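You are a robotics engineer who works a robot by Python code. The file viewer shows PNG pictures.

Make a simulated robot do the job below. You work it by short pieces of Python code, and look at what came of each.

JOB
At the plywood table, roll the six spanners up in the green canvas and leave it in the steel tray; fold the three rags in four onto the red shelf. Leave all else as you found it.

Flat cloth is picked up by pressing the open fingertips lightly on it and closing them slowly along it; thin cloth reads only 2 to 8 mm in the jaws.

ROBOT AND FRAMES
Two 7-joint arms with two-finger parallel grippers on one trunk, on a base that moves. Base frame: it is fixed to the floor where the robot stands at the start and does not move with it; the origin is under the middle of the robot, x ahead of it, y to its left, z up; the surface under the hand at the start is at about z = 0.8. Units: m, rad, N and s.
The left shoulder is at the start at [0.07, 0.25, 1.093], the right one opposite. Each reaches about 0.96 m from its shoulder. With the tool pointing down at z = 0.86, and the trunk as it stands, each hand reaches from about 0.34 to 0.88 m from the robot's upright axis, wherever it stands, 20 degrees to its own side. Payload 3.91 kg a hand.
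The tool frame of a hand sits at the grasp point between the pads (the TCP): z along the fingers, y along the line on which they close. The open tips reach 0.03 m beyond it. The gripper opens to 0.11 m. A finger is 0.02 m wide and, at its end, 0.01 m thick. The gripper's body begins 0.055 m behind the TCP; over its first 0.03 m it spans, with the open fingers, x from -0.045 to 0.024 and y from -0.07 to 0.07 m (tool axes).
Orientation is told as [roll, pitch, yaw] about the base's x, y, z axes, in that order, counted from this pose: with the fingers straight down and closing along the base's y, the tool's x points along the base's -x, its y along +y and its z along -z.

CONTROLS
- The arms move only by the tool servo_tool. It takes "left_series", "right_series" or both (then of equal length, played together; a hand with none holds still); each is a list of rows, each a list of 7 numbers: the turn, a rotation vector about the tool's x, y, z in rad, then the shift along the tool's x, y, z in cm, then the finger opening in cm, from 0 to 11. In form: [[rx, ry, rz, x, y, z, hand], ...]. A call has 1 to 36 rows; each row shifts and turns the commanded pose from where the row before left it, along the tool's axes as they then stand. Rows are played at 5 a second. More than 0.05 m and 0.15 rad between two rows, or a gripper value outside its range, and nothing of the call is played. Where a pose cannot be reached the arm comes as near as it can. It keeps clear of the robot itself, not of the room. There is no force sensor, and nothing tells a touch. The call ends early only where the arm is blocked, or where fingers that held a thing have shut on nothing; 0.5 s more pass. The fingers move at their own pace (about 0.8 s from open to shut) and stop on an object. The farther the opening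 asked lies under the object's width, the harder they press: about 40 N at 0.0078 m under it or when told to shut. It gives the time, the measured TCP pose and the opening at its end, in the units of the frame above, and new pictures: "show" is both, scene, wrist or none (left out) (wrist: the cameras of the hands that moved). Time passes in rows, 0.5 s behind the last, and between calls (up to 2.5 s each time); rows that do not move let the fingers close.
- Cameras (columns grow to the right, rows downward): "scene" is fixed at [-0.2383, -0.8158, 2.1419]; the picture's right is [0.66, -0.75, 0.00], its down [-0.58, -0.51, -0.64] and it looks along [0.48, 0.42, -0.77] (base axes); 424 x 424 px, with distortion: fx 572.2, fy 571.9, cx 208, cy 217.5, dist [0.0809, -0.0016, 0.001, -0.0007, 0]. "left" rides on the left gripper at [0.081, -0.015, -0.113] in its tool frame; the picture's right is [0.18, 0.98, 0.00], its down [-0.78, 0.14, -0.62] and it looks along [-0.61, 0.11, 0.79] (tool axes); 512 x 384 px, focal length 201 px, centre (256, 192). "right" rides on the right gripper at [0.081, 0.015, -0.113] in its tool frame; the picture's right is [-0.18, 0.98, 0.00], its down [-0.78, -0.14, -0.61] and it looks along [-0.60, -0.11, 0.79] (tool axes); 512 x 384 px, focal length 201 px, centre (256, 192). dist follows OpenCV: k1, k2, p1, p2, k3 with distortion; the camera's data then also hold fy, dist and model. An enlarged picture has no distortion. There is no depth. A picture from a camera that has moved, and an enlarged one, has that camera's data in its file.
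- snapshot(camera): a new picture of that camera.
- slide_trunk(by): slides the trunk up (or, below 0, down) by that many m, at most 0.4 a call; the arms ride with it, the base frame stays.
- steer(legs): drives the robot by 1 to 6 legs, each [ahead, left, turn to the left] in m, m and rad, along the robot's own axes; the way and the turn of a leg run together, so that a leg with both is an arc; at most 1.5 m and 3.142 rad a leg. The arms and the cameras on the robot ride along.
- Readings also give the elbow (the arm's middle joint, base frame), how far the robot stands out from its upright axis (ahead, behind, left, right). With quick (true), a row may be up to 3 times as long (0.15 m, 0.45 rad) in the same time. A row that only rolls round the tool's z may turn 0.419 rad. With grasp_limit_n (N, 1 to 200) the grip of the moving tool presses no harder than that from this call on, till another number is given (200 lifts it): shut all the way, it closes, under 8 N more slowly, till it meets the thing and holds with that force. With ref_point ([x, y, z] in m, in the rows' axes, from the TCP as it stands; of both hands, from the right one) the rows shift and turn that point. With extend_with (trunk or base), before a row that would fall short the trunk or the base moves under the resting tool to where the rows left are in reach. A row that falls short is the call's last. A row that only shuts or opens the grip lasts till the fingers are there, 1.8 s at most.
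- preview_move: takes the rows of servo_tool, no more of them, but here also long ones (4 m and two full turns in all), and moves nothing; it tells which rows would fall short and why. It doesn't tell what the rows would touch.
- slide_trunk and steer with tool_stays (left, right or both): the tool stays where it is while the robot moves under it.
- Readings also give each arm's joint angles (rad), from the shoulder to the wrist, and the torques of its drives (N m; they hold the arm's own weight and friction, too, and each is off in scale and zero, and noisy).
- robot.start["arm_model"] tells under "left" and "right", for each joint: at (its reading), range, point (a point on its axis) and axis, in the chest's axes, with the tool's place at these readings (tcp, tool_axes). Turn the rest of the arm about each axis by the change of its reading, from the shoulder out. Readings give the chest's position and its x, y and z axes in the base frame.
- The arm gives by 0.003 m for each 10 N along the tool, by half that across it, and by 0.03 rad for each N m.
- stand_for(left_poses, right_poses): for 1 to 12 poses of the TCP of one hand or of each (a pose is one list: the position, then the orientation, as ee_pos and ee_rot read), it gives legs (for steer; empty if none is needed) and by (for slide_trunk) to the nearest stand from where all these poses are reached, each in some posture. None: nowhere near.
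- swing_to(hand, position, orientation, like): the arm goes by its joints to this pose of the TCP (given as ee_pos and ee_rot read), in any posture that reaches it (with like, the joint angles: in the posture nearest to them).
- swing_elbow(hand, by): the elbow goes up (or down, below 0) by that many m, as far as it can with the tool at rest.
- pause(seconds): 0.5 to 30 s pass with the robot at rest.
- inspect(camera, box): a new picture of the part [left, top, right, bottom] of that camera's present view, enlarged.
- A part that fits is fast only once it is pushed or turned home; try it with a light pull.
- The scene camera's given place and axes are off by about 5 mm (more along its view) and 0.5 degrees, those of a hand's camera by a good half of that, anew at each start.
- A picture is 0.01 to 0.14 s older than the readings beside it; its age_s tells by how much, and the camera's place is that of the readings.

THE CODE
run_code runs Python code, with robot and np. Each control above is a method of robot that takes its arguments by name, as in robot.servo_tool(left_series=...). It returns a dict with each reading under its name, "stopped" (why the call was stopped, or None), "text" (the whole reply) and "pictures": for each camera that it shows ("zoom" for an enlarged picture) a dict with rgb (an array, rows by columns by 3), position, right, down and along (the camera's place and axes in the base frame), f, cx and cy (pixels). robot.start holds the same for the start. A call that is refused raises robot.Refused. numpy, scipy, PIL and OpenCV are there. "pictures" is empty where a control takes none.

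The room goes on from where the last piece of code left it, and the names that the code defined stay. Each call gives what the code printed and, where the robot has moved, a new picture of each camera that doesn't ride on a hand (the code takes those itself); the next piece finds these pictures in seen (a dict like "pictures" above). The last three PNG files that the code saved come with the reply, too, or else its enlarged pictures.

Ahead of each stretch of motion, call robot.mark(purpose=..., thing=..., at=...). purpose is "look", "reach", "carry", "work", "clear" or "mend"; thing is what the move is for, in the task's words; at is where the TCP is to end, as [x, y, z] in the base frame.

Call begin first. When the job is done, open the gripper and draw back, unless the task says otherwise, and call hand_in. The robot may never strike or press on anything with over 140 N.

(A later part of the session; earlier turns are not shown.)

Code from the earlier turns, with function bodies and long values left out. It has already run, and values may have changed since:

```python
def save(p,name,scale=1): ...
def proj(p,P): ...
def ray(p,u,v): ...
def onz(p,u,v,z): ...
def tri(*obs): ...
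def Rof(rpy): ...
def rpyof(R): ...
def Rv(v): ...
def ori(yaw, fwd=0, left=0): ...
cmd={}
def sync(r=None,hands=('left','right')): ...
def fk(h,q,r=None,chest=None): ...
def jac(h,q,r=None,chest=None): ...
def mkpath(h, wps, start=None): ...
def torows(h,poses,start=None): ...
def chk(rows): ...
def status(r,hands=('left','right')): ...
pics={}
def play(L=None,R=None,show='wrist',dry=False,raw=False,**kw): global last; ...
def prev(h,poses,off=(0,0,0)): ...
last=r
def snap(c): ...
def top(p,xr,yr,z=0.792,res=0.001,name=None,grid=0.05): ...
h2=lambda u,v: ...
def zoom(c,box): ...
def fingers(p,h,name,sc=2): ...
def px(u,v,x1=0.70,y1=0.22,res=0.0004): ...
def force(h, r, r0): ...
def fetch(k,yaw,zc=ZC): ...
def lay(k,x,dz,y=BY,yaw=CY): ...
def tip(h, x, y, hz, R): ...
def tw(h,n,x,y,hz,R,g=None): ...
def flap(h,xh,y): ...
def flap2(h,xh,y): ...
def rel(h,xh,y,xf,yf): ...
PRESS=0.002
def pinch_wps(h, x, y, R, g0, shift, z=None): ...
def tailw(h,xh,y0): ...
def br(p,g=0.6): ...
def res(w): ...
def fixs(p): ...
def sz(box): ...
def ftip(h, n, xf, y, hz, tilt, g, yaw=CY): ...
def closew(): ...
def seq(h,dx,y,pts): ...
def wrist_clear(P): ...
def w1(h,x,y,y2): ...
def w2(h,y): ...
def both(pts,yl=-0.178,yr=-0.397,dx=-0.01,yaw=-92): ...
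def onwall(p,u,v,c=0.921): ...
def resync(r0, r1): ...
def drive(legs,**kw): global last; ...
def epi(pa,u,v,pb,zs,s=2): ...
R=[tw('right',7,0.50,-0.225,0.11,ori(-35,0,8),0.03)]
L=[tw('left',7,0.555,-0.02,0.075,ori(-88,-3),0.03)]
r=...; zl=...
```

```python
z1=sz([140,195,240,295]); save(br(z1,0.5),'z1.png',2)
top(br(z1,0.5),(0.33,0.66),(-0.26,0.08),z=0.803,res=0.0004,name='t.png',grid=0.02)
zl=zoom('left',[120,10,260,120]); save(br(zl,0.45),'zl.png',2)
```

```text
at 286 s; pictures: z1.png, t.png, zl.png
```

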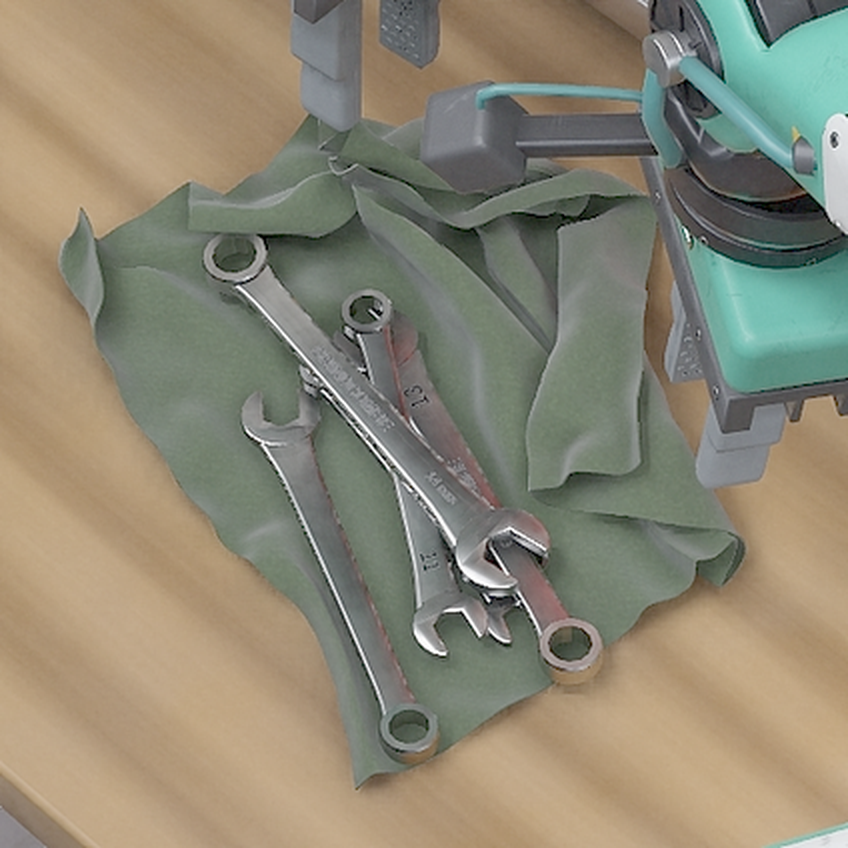

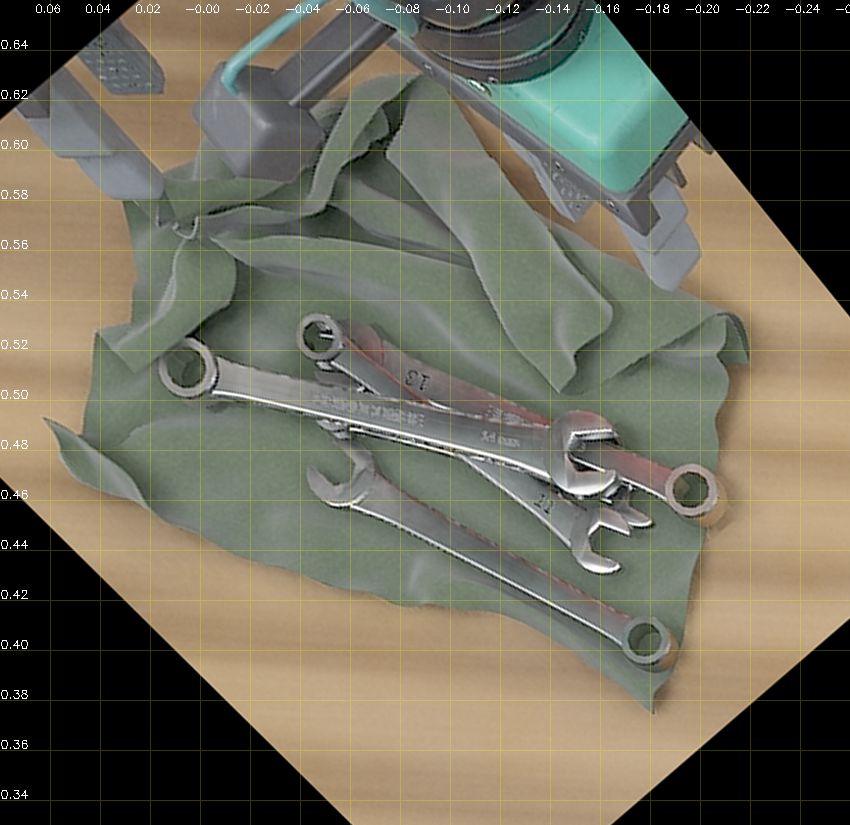

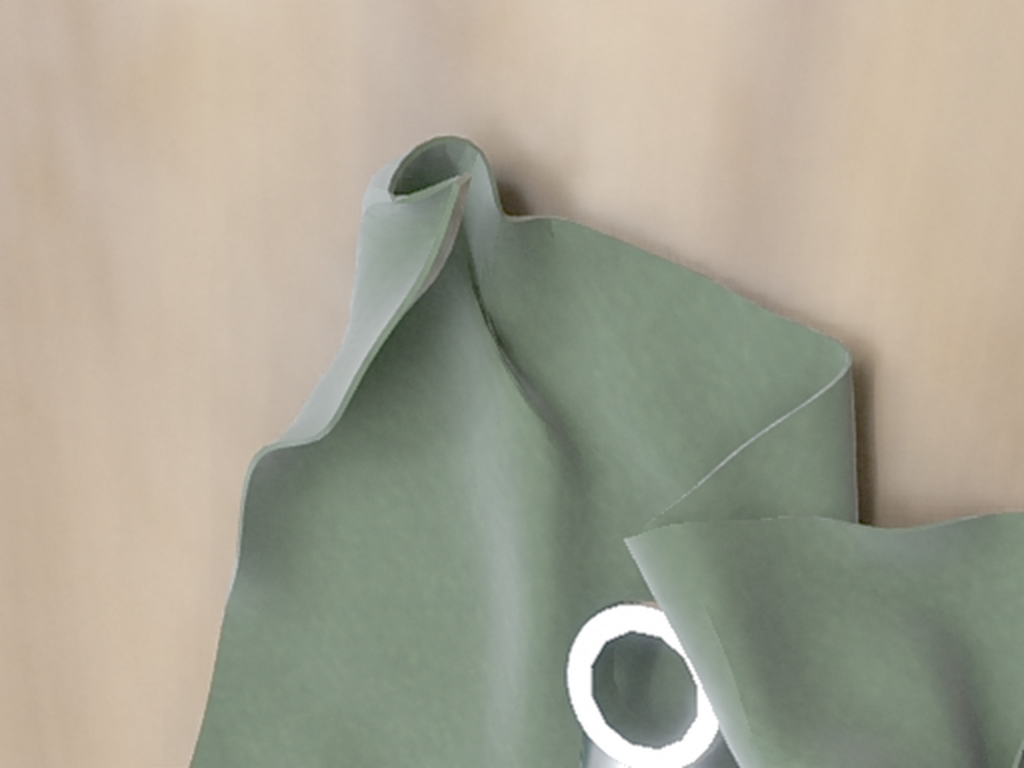

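```python
print(tri((zl,230,90),(z1,40,104)))
robot.mark(purpose='mend',thing='green canvas (lift it by two corners and lay it flat)',at=[0.44,-0.05,0.835])
RL=ori(-112,0,0);RR=ori(-35,0,0)
L=[tw('left',5,0.478,0.036,0.055,RL,0.036),tw('left',3,0.472,0.040,0.006,RL,0.036)]
R=[tw('right',5,0.406,-0.150,0.05,RR,0.032),tw('right',3,0.4035,-0.1445,0.018,RR,0.032)]
r0=last
r=play(L=L,R=R,dry=True)
if 'every row' in r['text']:
    r=play(L=L,R=R)
    save(br(zoom('left',[176,100,336,220]),0.45),'l.png',2)
    zr=zoom('right',[176,90,336,210]);save(br(zr,0.45),'r.png',2)
    top(br(zr,0.45),(0.36,0.46),(-0.21,-0.09),z=0.803,res=0.00015,name='t.png',grid=0.01)
```

```text
(array([0.47863082, 0.04664337, 0.82839016]), [0.00033448091167506553, 0.0003344809116749136])
8 {'left_series': (np.float64(0.084), np.float64(2.85)), 'right_series': (np.float64(0.028), np.float64(3.92))}
every row is in reach
left pos [0.4702, 0.0402, 0.8403] err mm [-1.8  0.2  1.1] rot err [ 0.004  0.002 -0.   ] gap 0.0363 elbow [0.3979, 0.387, 1.1421] q [1.735, 0.621, -1.936, 2.077, 1.557, -1.276, -0.522]
right pos [0.4023, -0.1443, 0.8488] err mm [-1.2  0.2  1.1] rot err [ 0.004 -0.    -0.004] gap 0.0321 elbow [0.4229, -0.4763, 1.2048] q [1.901, 0.415, -2.07, 2.204, -1.532, 1.103, -0.82]
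at 288 s; pictures: scene, l.png, r.png, t.png
```

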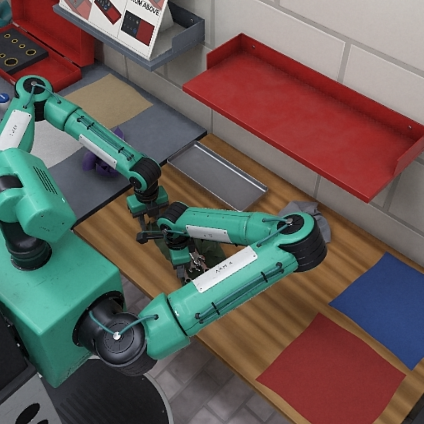

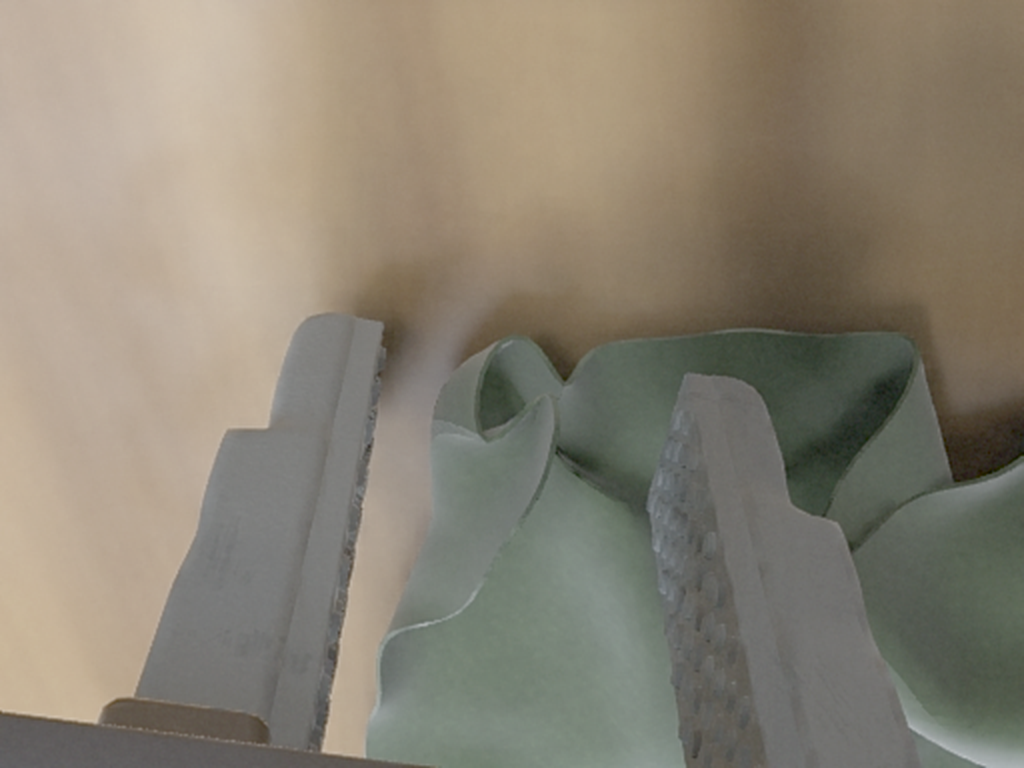

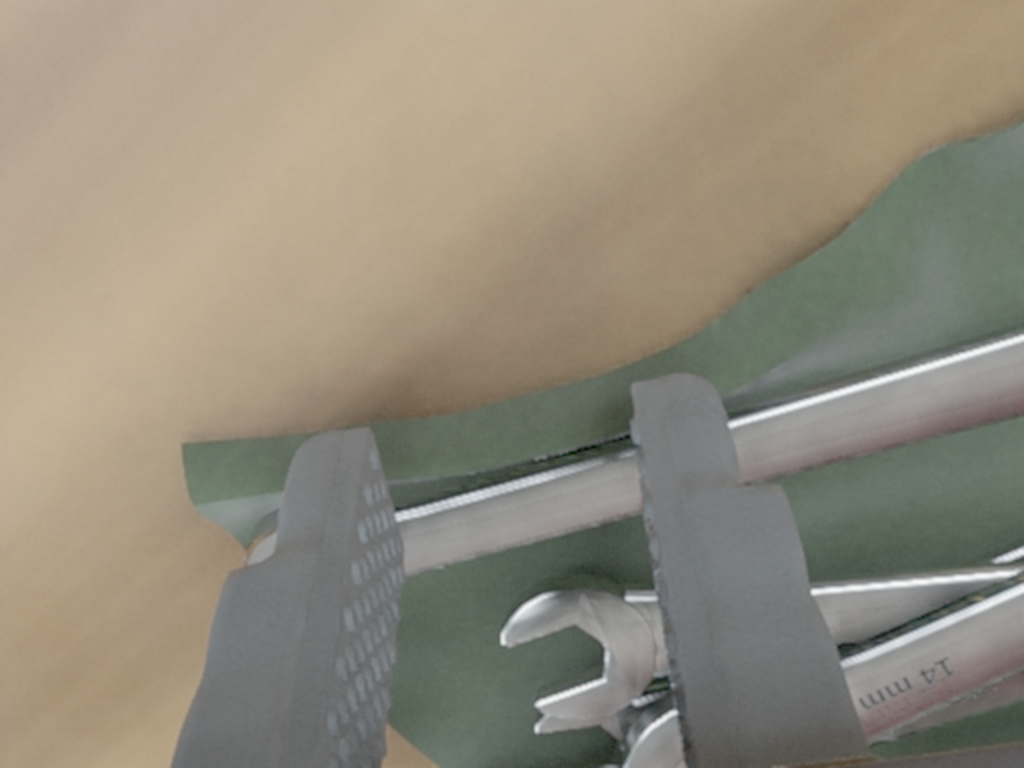

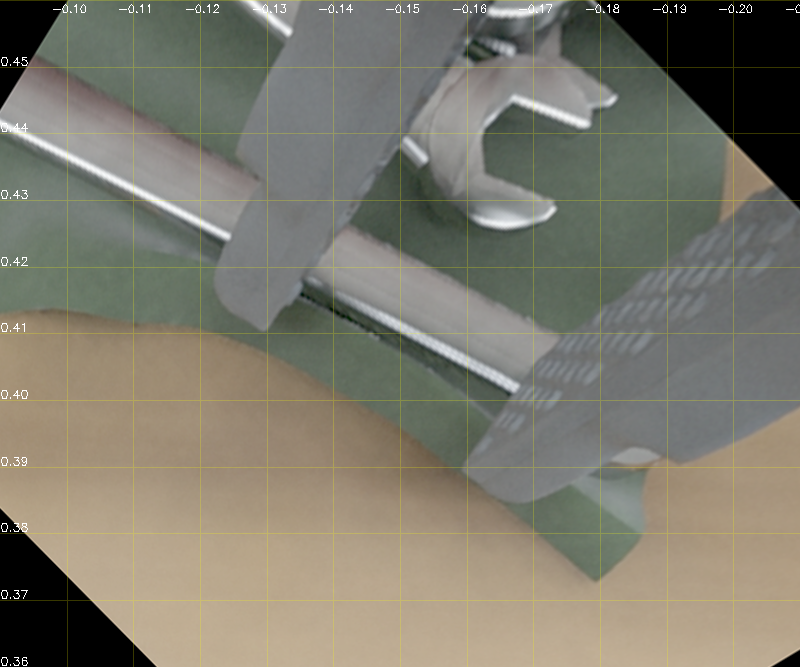

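```python
RR=ori(-28,0,0)
R=[tw('right',2,0.4005,-0.139,0.010,RR,0.032),tw('right',2,0.4005,-0.139,-PRESS,RR,0.032)]+pinch_wps('right',0.4005,-0.139,RR,0.032,(0,0))+[tw('right',3,0.397,-0.141,0.014,RR)]
L=[(4,None,None,None),tw('left',5,0.472,0.040,0.004,RL,0.013),tw('left',3,0.472,0.040,0.004,RL,0.0),tw('left',3,0.468,0.036,0.016,RL)]
r=play(L=L,R=R,dry=True)
if 'every row' in r['text']:
    r=play(L=L,R=R)
    save(br(zoom('left',[176,100,336,220]),0.45),'l.png',2)
    zr=zoom('right',[176,90,336,210]);save(br(zr,0.45),'r.png',2)
```

```text
15 {'left_series': (np.float64(0.0), np.float64(0.64)), 'right_series': (np.float64(0.061), np.float64(0.86))}
every row is in reach
left pos [0.4666, 0.0366, 0.8497] err mm [-1.4  0.6  0.5] rot err [-0.003 -0.001 -0.   ] gap 0.0019 elbow [0.3979, 0.3869, 1.1449] q [1.747, 0.621, -1.918, 2.091, 1.571, -1.286, -0.511]
right pos [0.3958, -0.1417, 0.8445] err mm [-1.2 -0.7  0.8] rot err [-0.002  0.003 -0.003] gap 0.0017 elbow [0.4248, -0.47, 1.2052] q [1.899, 0.4, -2.075, 2.215, -1.539, 1.1, -0.918]
at 294 s; pictures: scene, l.png, r.png
```

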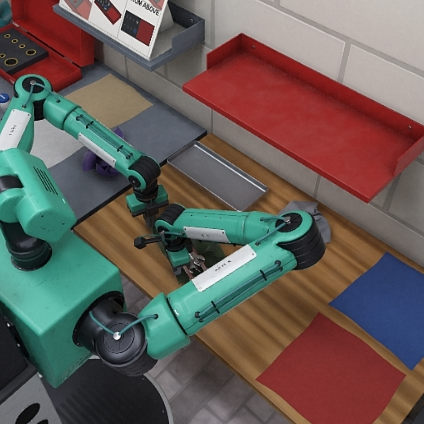

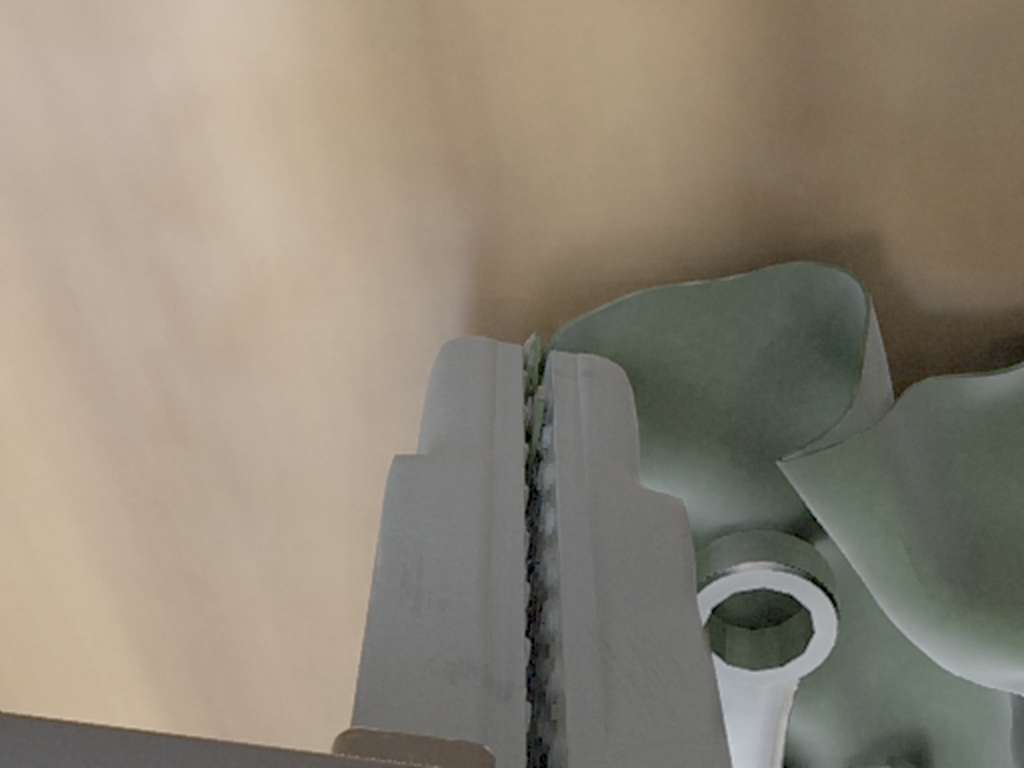

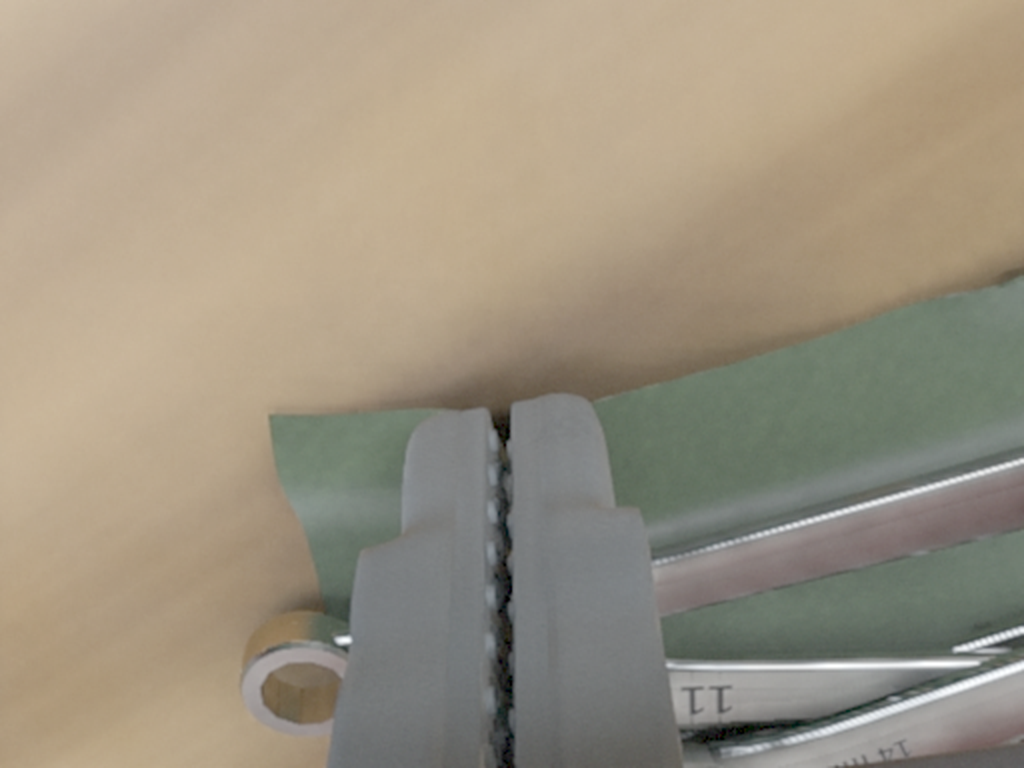

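```python
L=[tw('left',7,0.445,-0.065,0.02,ori(-104)),tw('left',6,0.45,-0.135,0.08,ori(-96)),tw('left',7,0.48,-0.155,0.19,ori(-91))]
R=[tw('right',7,0.400,-0.252,0.016,ori(-16)),tw('right',6,0.443,-0.327,0.08,ori(-6)),tw('right',7,0.48,-0.347,0.19,ori(-1))]
PL,PR=mkpath('left',L),mkpath('right',R)
print([round(float(np.linalg.norm(a[0]-b[0])),3) for a,b in zip(PL,PR)])
r=play(L=L,R=R,dry=True)
if 'every row' in r['text']:
    r=play(L=L,R=R)
    save(br(pics['left'],0.5),'l.png',2);save(br(pics['right'],0.5),'r.png',2)
    z1=sz([170,190,300,320]); save(br(z1,0.55),'z1.png',2)
```

```text
[0.19, 0.19, 0.19, 0.191, 0.191, 0.192, 0.192, 0.193, 0.193, 0.193, 0.192, 0.192, 0.192, 0.192, 0.192, 0.192, 0.192, 0.192, 0.192, 0.192]
20 {'left_series': (np.float64(0.023), np.float64(1.94)), 'right_series': (np.float64(0.03), np.float64(2.1))}
every row is in reach
left pos [0.4783, -0.1547, 1.0235] err mm [-1.7  0.3  0.3] rot err [ 0.002  0.003 -0.006] gap 0.0019 elbow [0.4402, 0.215, 1.229] q [1.922, 0.164, -1.637, 1.716, 1.911, -1.517, -0.065]
right pos [0.4777, -0.3474, 1.0207] err mm [-2.3 -0.4  1. ] rot err [-0.    -0.003 -0.004] gap 0.0017 elbow [0.2641, -0.652, 1.2311] q [2.213, 0.974, -2.002, 2.086, -1.22, 1.503, -2.096]
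at 299 s; pictures: scene, l.png, r.png, z1.png
```

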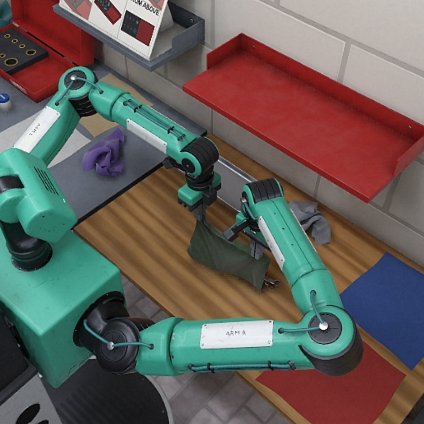

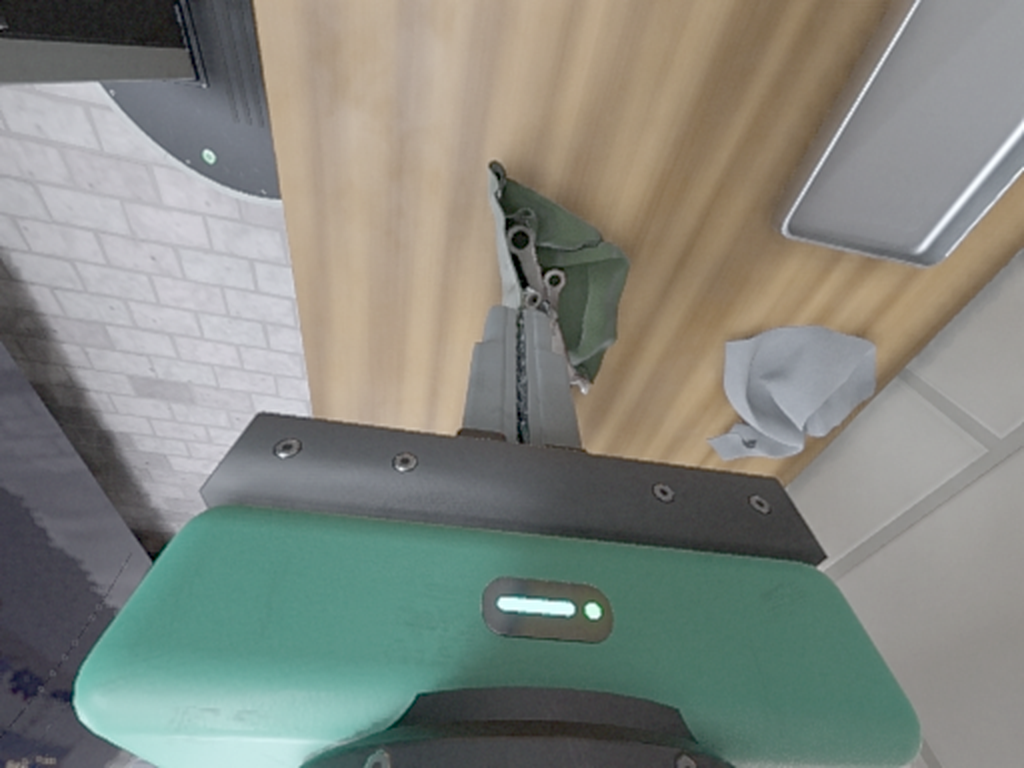

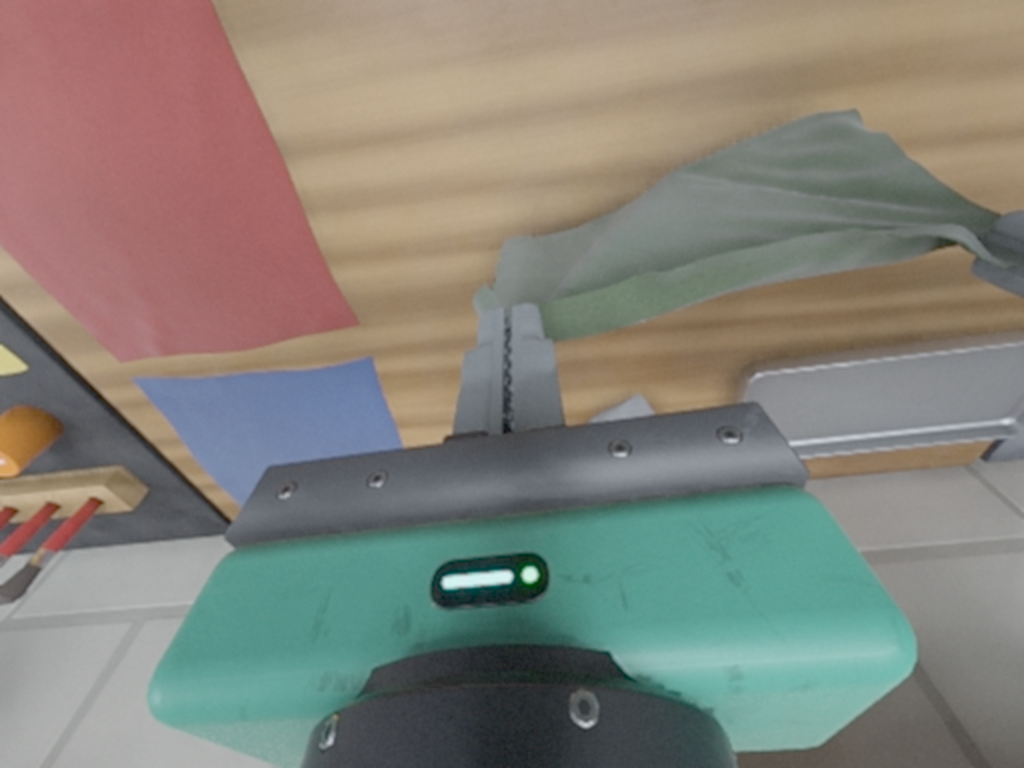

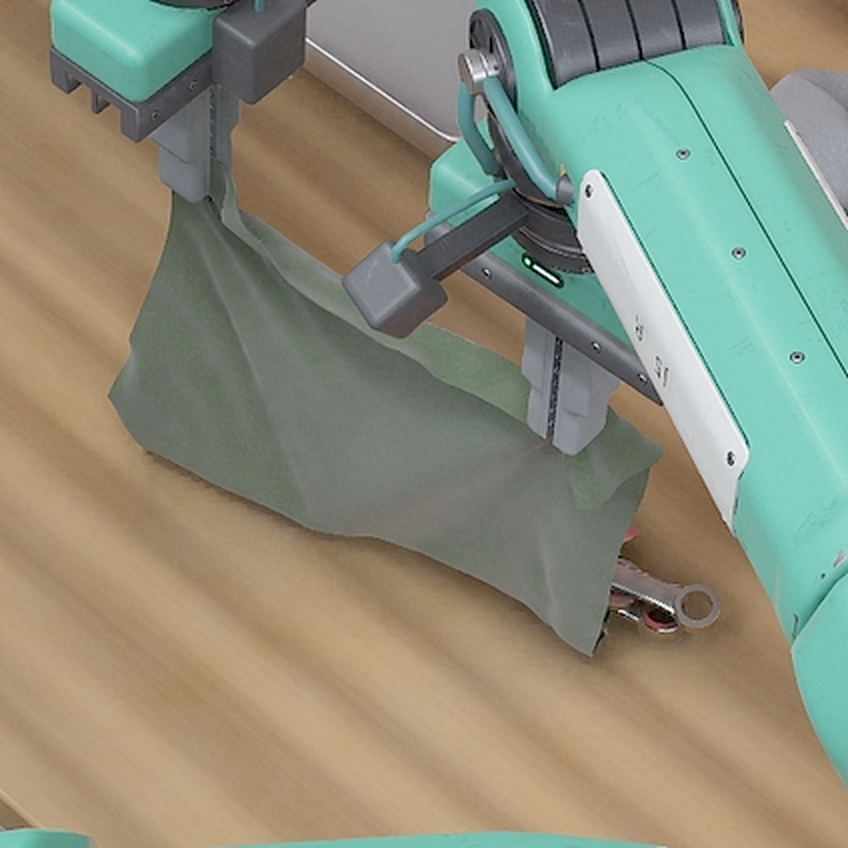

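```python
L=[tw('left',6,0.505,-0.155,0.28,ori(-91,5)),tw('left',7,0.51,-0.15,0.39,ori(-91,15))]
R=[tw('right',6,0.505,-0.347,0.28,ori(-1,5)),tw('right',7,0.51,-0.342,0.39,ori(-1,15))]
r=play(L=L,R=R,dry=True)
if 'every row' in r['text']:
    r=play(L=L,R=R)
    save(br(pics['left'],0.5),'l.png',2);save(br(pics['right'],0.5),'r.png',2)
    z1=sz([170,150,320,300]); save(br(z1,0.55),'z1.png',2)
```

```text
13 {'left_series': (np.float64(0.025), np.float64(1.59)), 'right_series': (np.float64(0.025), np.float64(1.59))}
every row is in reach
left pos [0.5012, -0.1501, 1.2228] err mm [-1.  -0.1  0.6] rot err [ 0.002 -0.002  0.002] gap 0.0019 elbow [0.3851, 0.209, 1.3329] q [2.21, 0.148, -1.504, 1.517, 1.934, -1.707, -0.185]
right pos [0.5009, -0.3436, 1.2196] err mm [-1.3 -1.6  0.9] rot err [ 0.002  0.002 -0.007] gap 0.0017 elbow [0.238, -0.629, 1.3] q [2.471, 0.887, -1.85, 1.864, -1.131, 1.676, -2.169]
at 303 s; pictures: scene, l.png, r.png, z1.png
```

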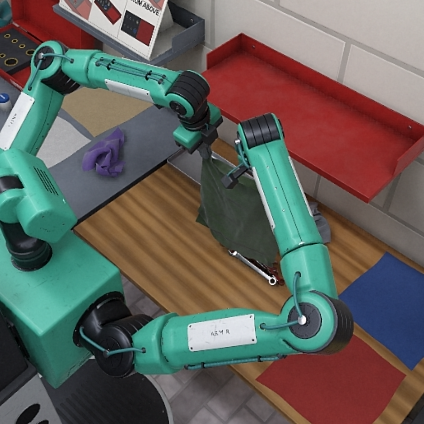

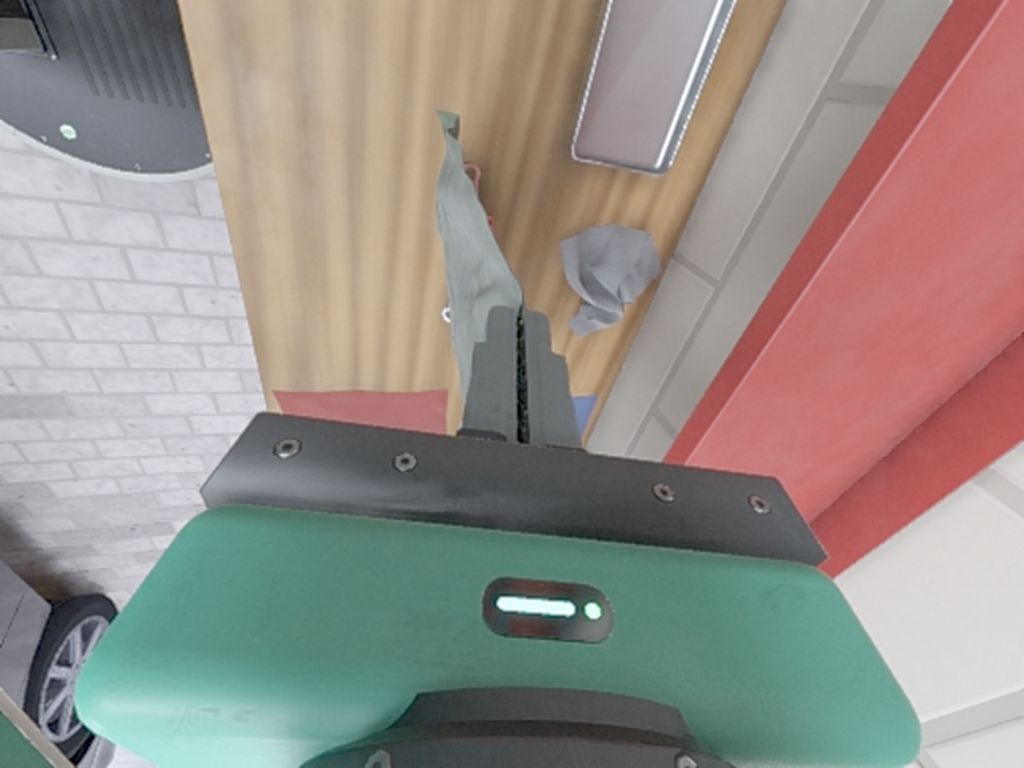

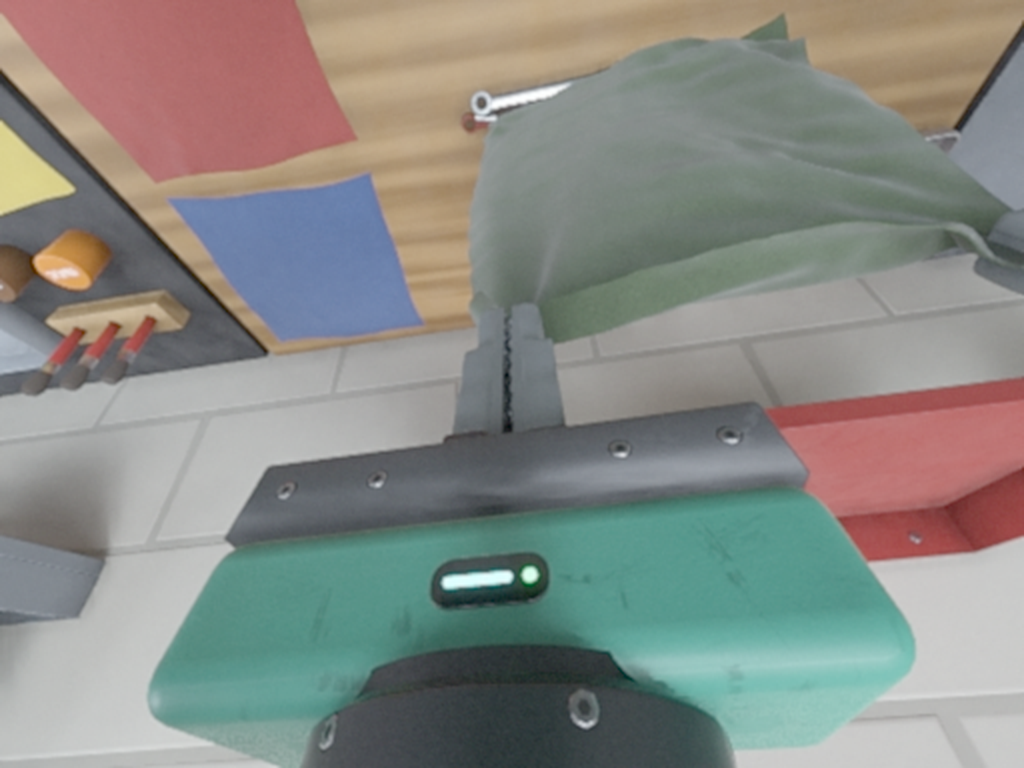

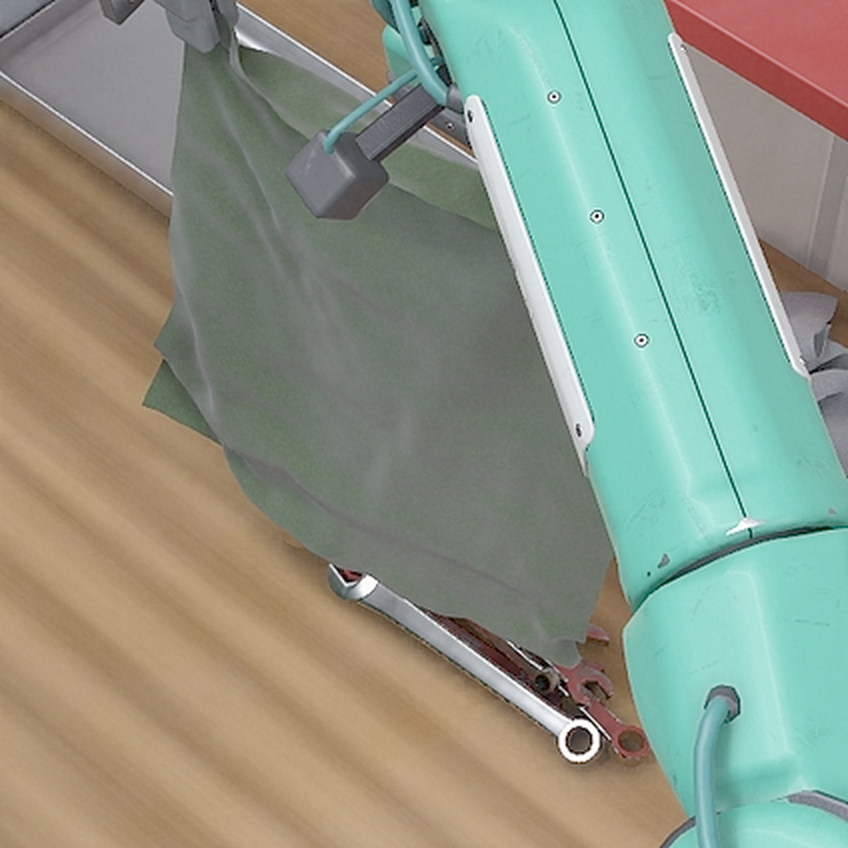

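```python
robot.mark(purpose='mend',thing='green canvas (lay it flat in front of the tray)',at=[0.66,0.04,0.84])
r=drive([[-0.045,0.11,0.0]])
def layp(y,yaw,h):
    return [tw(h,9,0.315,y,0.375,ori(yaw,0)),tw(h,3,0.325,y,0.325,ori(yaw,0)),tw(h,7,0.47,y,0.18,ori(yaw,0)),tw(h,5,0.575,y,0.075,ori(yaw,-3)),tw(h,4,0.64,y,0.025,ori(yaw,-15)),tw(h,4,0.668,y,0.008,ori(yaw,-28))]
L=layp(0.138,-91,'left');R=layp(-0.058,-1,'right')
print(wrist_clear(mkpath('left',L)),wrist_clear(mkpath('right',R)))
r=play(L=L,R=R,dry=True)
z1=sz([200,220,300,320]); save(br(z1,0.55),'z1.png',2)
```

```text
[-0.0474, 0.0284, 0.004] [-0.0442, 0.0249, 1.0935]
left pos [0.4565, -0.0423, 1.2223] err mm [-1.  -0.1  0.6] rot err [ 0.002 -0.    -0.001] gap 0.0019 elbow [0.3401, 0.3162, 1.332] q [2.21, 0.148, -1.504, 1.517, 1.934, -1.707, -0.185]
right pos [0.4565, -0.2357, 1.2196] err mm [-1.3 -1.6  0.9] rot err [ 0.004  0.002 -0.008] gap 0.0017 elbow [0.1931, -0.5209, 1.3] q [2.471, 0.887, -1.85, 1.864, -1.131, 1.676, -2.171]
0.022 0.025
32 {'left_series': (np.float64(0.057), np.float64(4.44)), 'right_series': (np.float64(0.057), np.float64(4.39))}
every row is in reach
at 306 s; pictures: scene, z1.png
```

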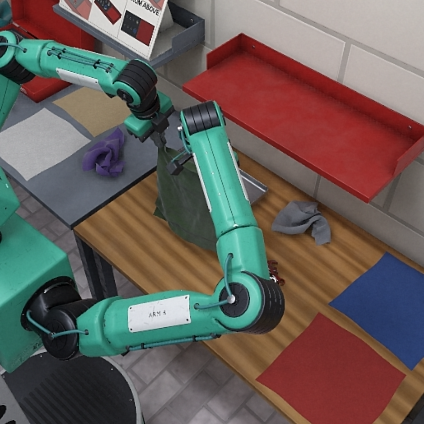

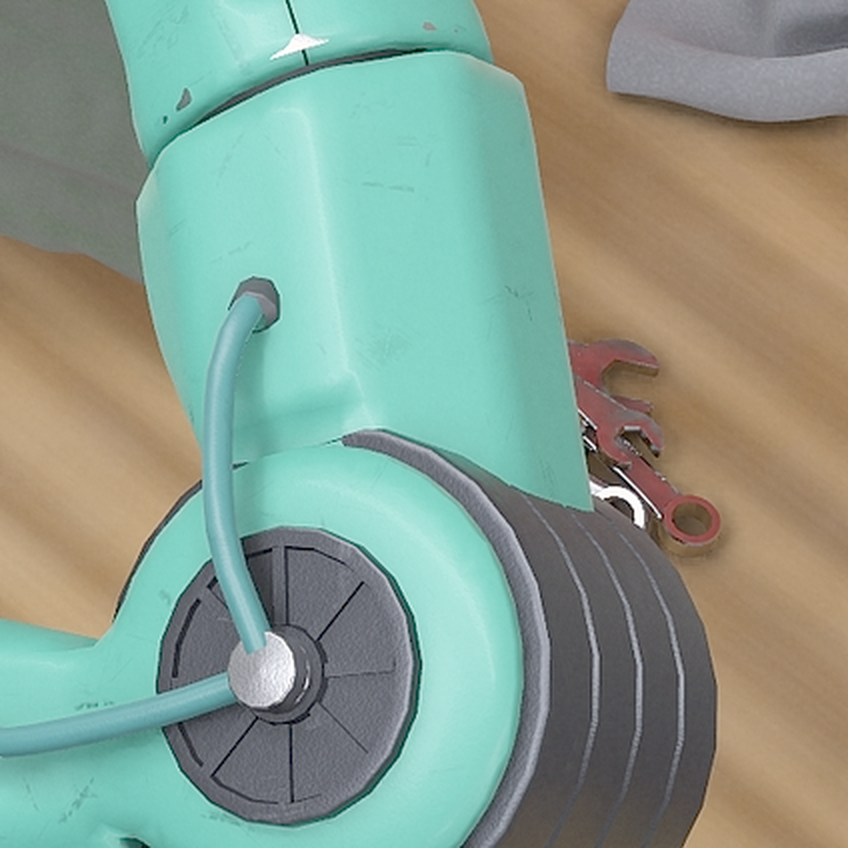

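```python
r=play(L=L,R=R)
save(br(pics['left'],0.5),'l.png',2);save(br(pics['right'],0.5),'r.png',2)
z1=sz([80,150,290,300]); save(br(z1,0.55),'z1.png',2)
```

```text
left pos [0.6815, 0.1386, 0.8394] err mm [-0.6  0.6  1.7] rot err [ 0.003  0.003 -0.004] gap 0.0019 elbow [0.42, 0.261, 1.0578] q [1.489, 0.01, -1.717, 0.412, 1.861, -1.887, -1.175]
right pos [0.6846, -0.058, 0.8354] err mm [2.5 0.  1.2] rot err [-0.001  0.003 -0.01 ] gap 0.0017 elbow [0.4161, -0.158, 1.0591] q [1.503, -0.117, -2.026, 0.223, -0.986, 1.871, -2.779]
at 316 s; pictures: scene, l.png, r.png, z1.png
```

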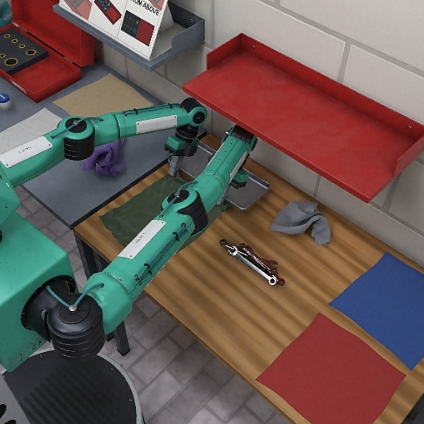

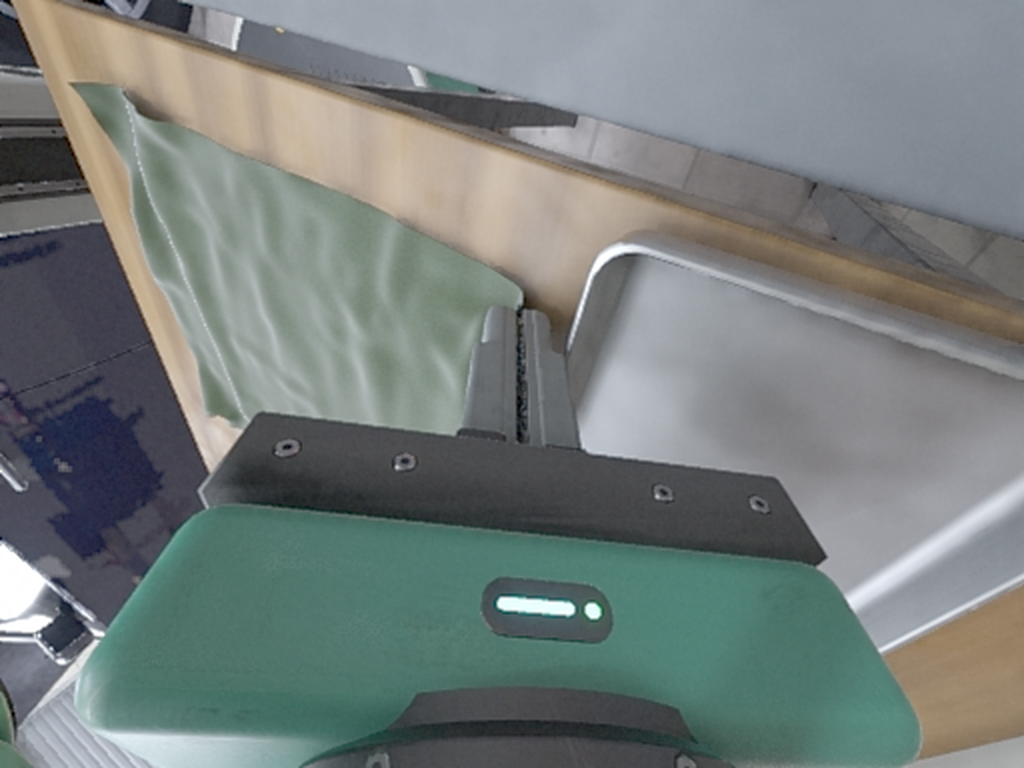

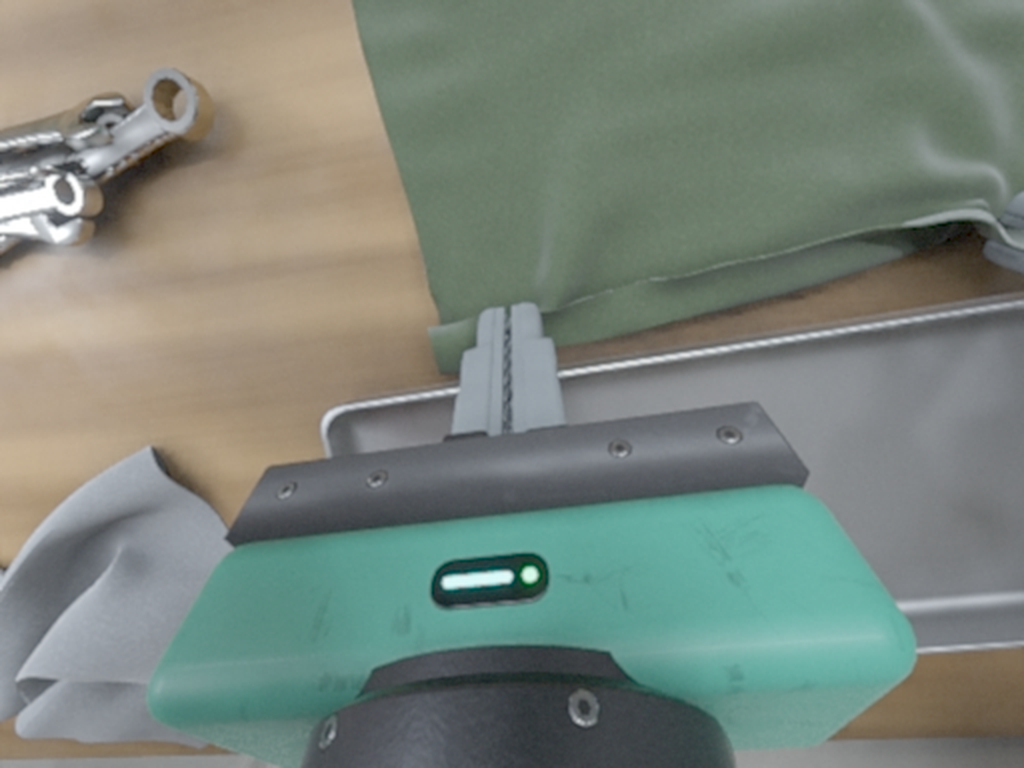

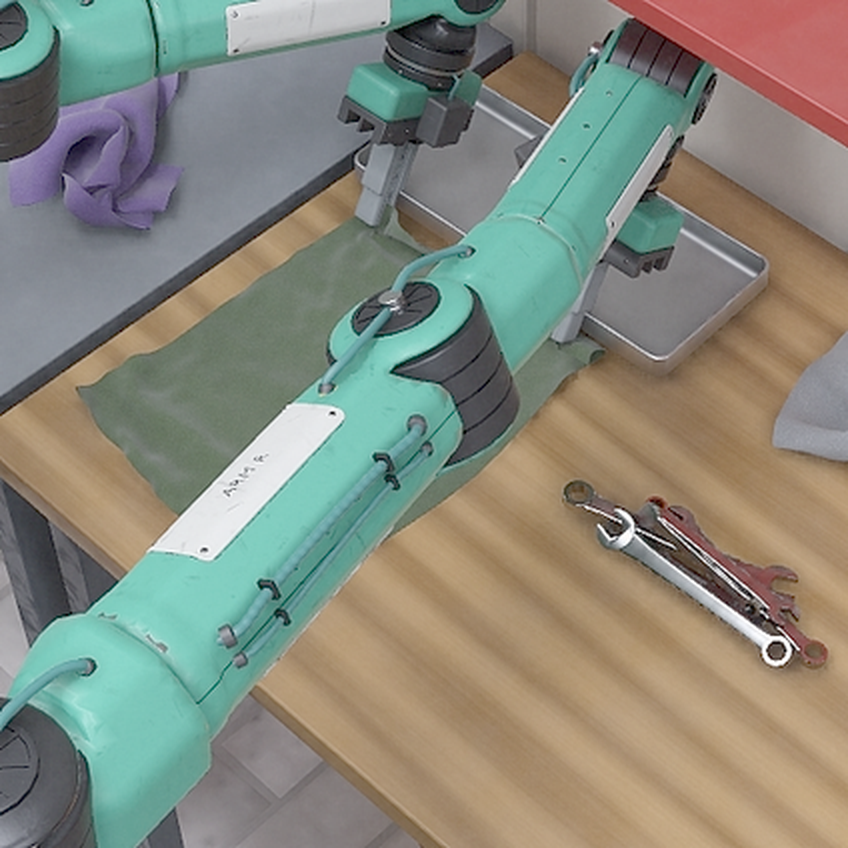

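```python
zs=sz([212,228,292,298]); save(br(zs,0.6),'zs.png',2)
robot.mark(purpose='reach',thing='spanners',at=[0.54,-0.27,0.92])
L=[tw('left',2,0.662,0.138,0.012,ori(-91,-26),0.018),tw('left',3,0.645,0.138,0.045,ori(-91,-15),0.025),tw('left',9,0.45,0.14,0.13,ori(-91,0,-10),0.034)]
R=[tw('right',2,0.666,-0.058,0.012,ori(-1,-26),0.018),tw('right',3,0.645,-0.062,0.045,ori(-12,-15),0.025),tw('right',5,0.57,-0.18,0.08,ori(-52,-3),0.04),tw('right',4,0.54,-0.29,0.085,ori(-87,0),0.05)]
print(wrist_clear(mkpath('left',L)),wrist_clear(mkpath('right',R)))
r=play(L=L,R=R,dry=True)
if 'every row' in r['text']:
    r=play(L=L,R=R)
    zr=zoom('right',[150,0,370,200]);save(br(zr,0.7),'r.png',2)
    z1=sz([90,165,240,295]); top(br(z1,0.55),(0.28,0.75),(-0.16,0.24),z=0.802,res=0.0005,name='t.png',grid=0.05)
```

```text
0.001 0.011
14 {'left_series': (np.float64(0.064), np.float64(3.37)), 'right_series': (np.float64(0.153), np.float64(3.57))}
every row is in reach
Traceback (most recent call last):
  File "code110", line 9, in <module>
    r=play(L=L,R=R)
  File "code5", line 67, in play
    r=robot.servo_tool(**rows,**kw);last=r
Refused: row 11 steps farther than a row can; nothing moved
at 316 s; pictures: scene, zs.png
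```

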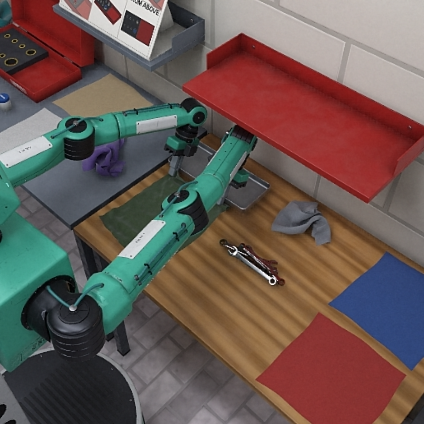

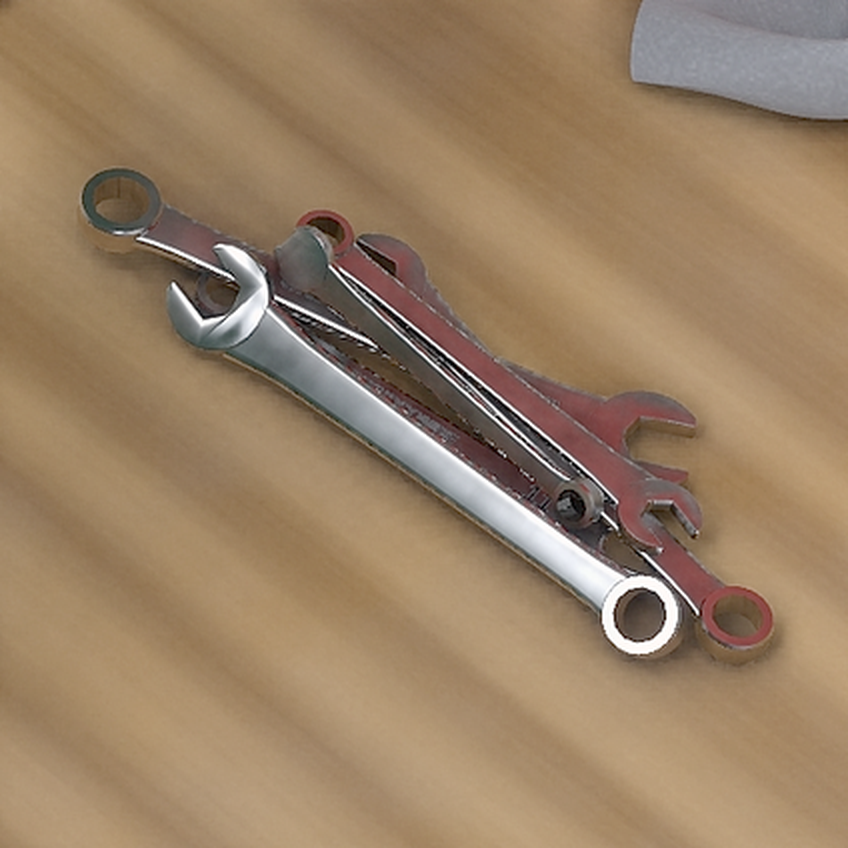

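```python
L=[tw('left',2,0.662,0.138,0.012,ori(-91,-26),0.018),tw('left',3,0.643,0.138,0.04,ori(-91,-15),0.025),tw('left',10,0.45,0.14,0.12,ori(-91,0,-10),0.034)]
R=[tw('right',2,0.666,-0.058,0.012,ori(-1,-26),0.018),tw('right',3,0.645,-0.062,0.045,ori(-12,-15),0.025),tw('right',5,0.57,-0.18,0.08,ori(-50,-3),0.04),tw('right',5,0.54,-0.30,0.085,ori(-87,0),0.05)]
print(wrist_clear(mkpath('left',L)),wrist_clear(mkpath('right',R)))
r=play(L=L,R=R,dry=True)
if 'every row' in r['text']:
    r=play(L=L,R=R)
    zr=zoom('right',[150,0,370,200]);save(br(zr,0.7),'r.png',2)
    z1=sz([90,165,240,295]); top(br(z1,0.55),(0.28,0.75),(-0.16,0.24),z=0.802,res=0.0005,name='t.png',grid=0.05)
    top(br(zs,0.6),(0.49,0.61),(-0.40,-0.14),z=0.808,res=0.00025,name='t2.png',grid=0.02)
```

```text
0.007 0.011
15 {'left_series': (np.float64(0.064), np.float64(2.92)), 'right_series': (np.float64(0.139), np.float64(3.55))}
every row is in reach
left pos [0.449, 0.1456, 0.9531] err mm [-1.   0.4  0.4] rot err [-0.     0.    -0.001] gap 0.0349 elbow [0.3271, 0.5299, 1.1439] q [1.74, 0.735, -1.635, 2.042, 1.749, -1.388, -0.293]
right pos [0.5366, -0.3007, 0.915] err mm [-3.4 -0.7  0.3] rot err [ 0.005  0.004 -0.009] gap 0.0506 elbow [0.2568, -0.5299, 1.2001] q [2.042, 0.916, -2.173, 1.778, -1.33, 1.304, -0.869]
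at 320 s; pictures: scene, r.png, t.png, t2.png
```

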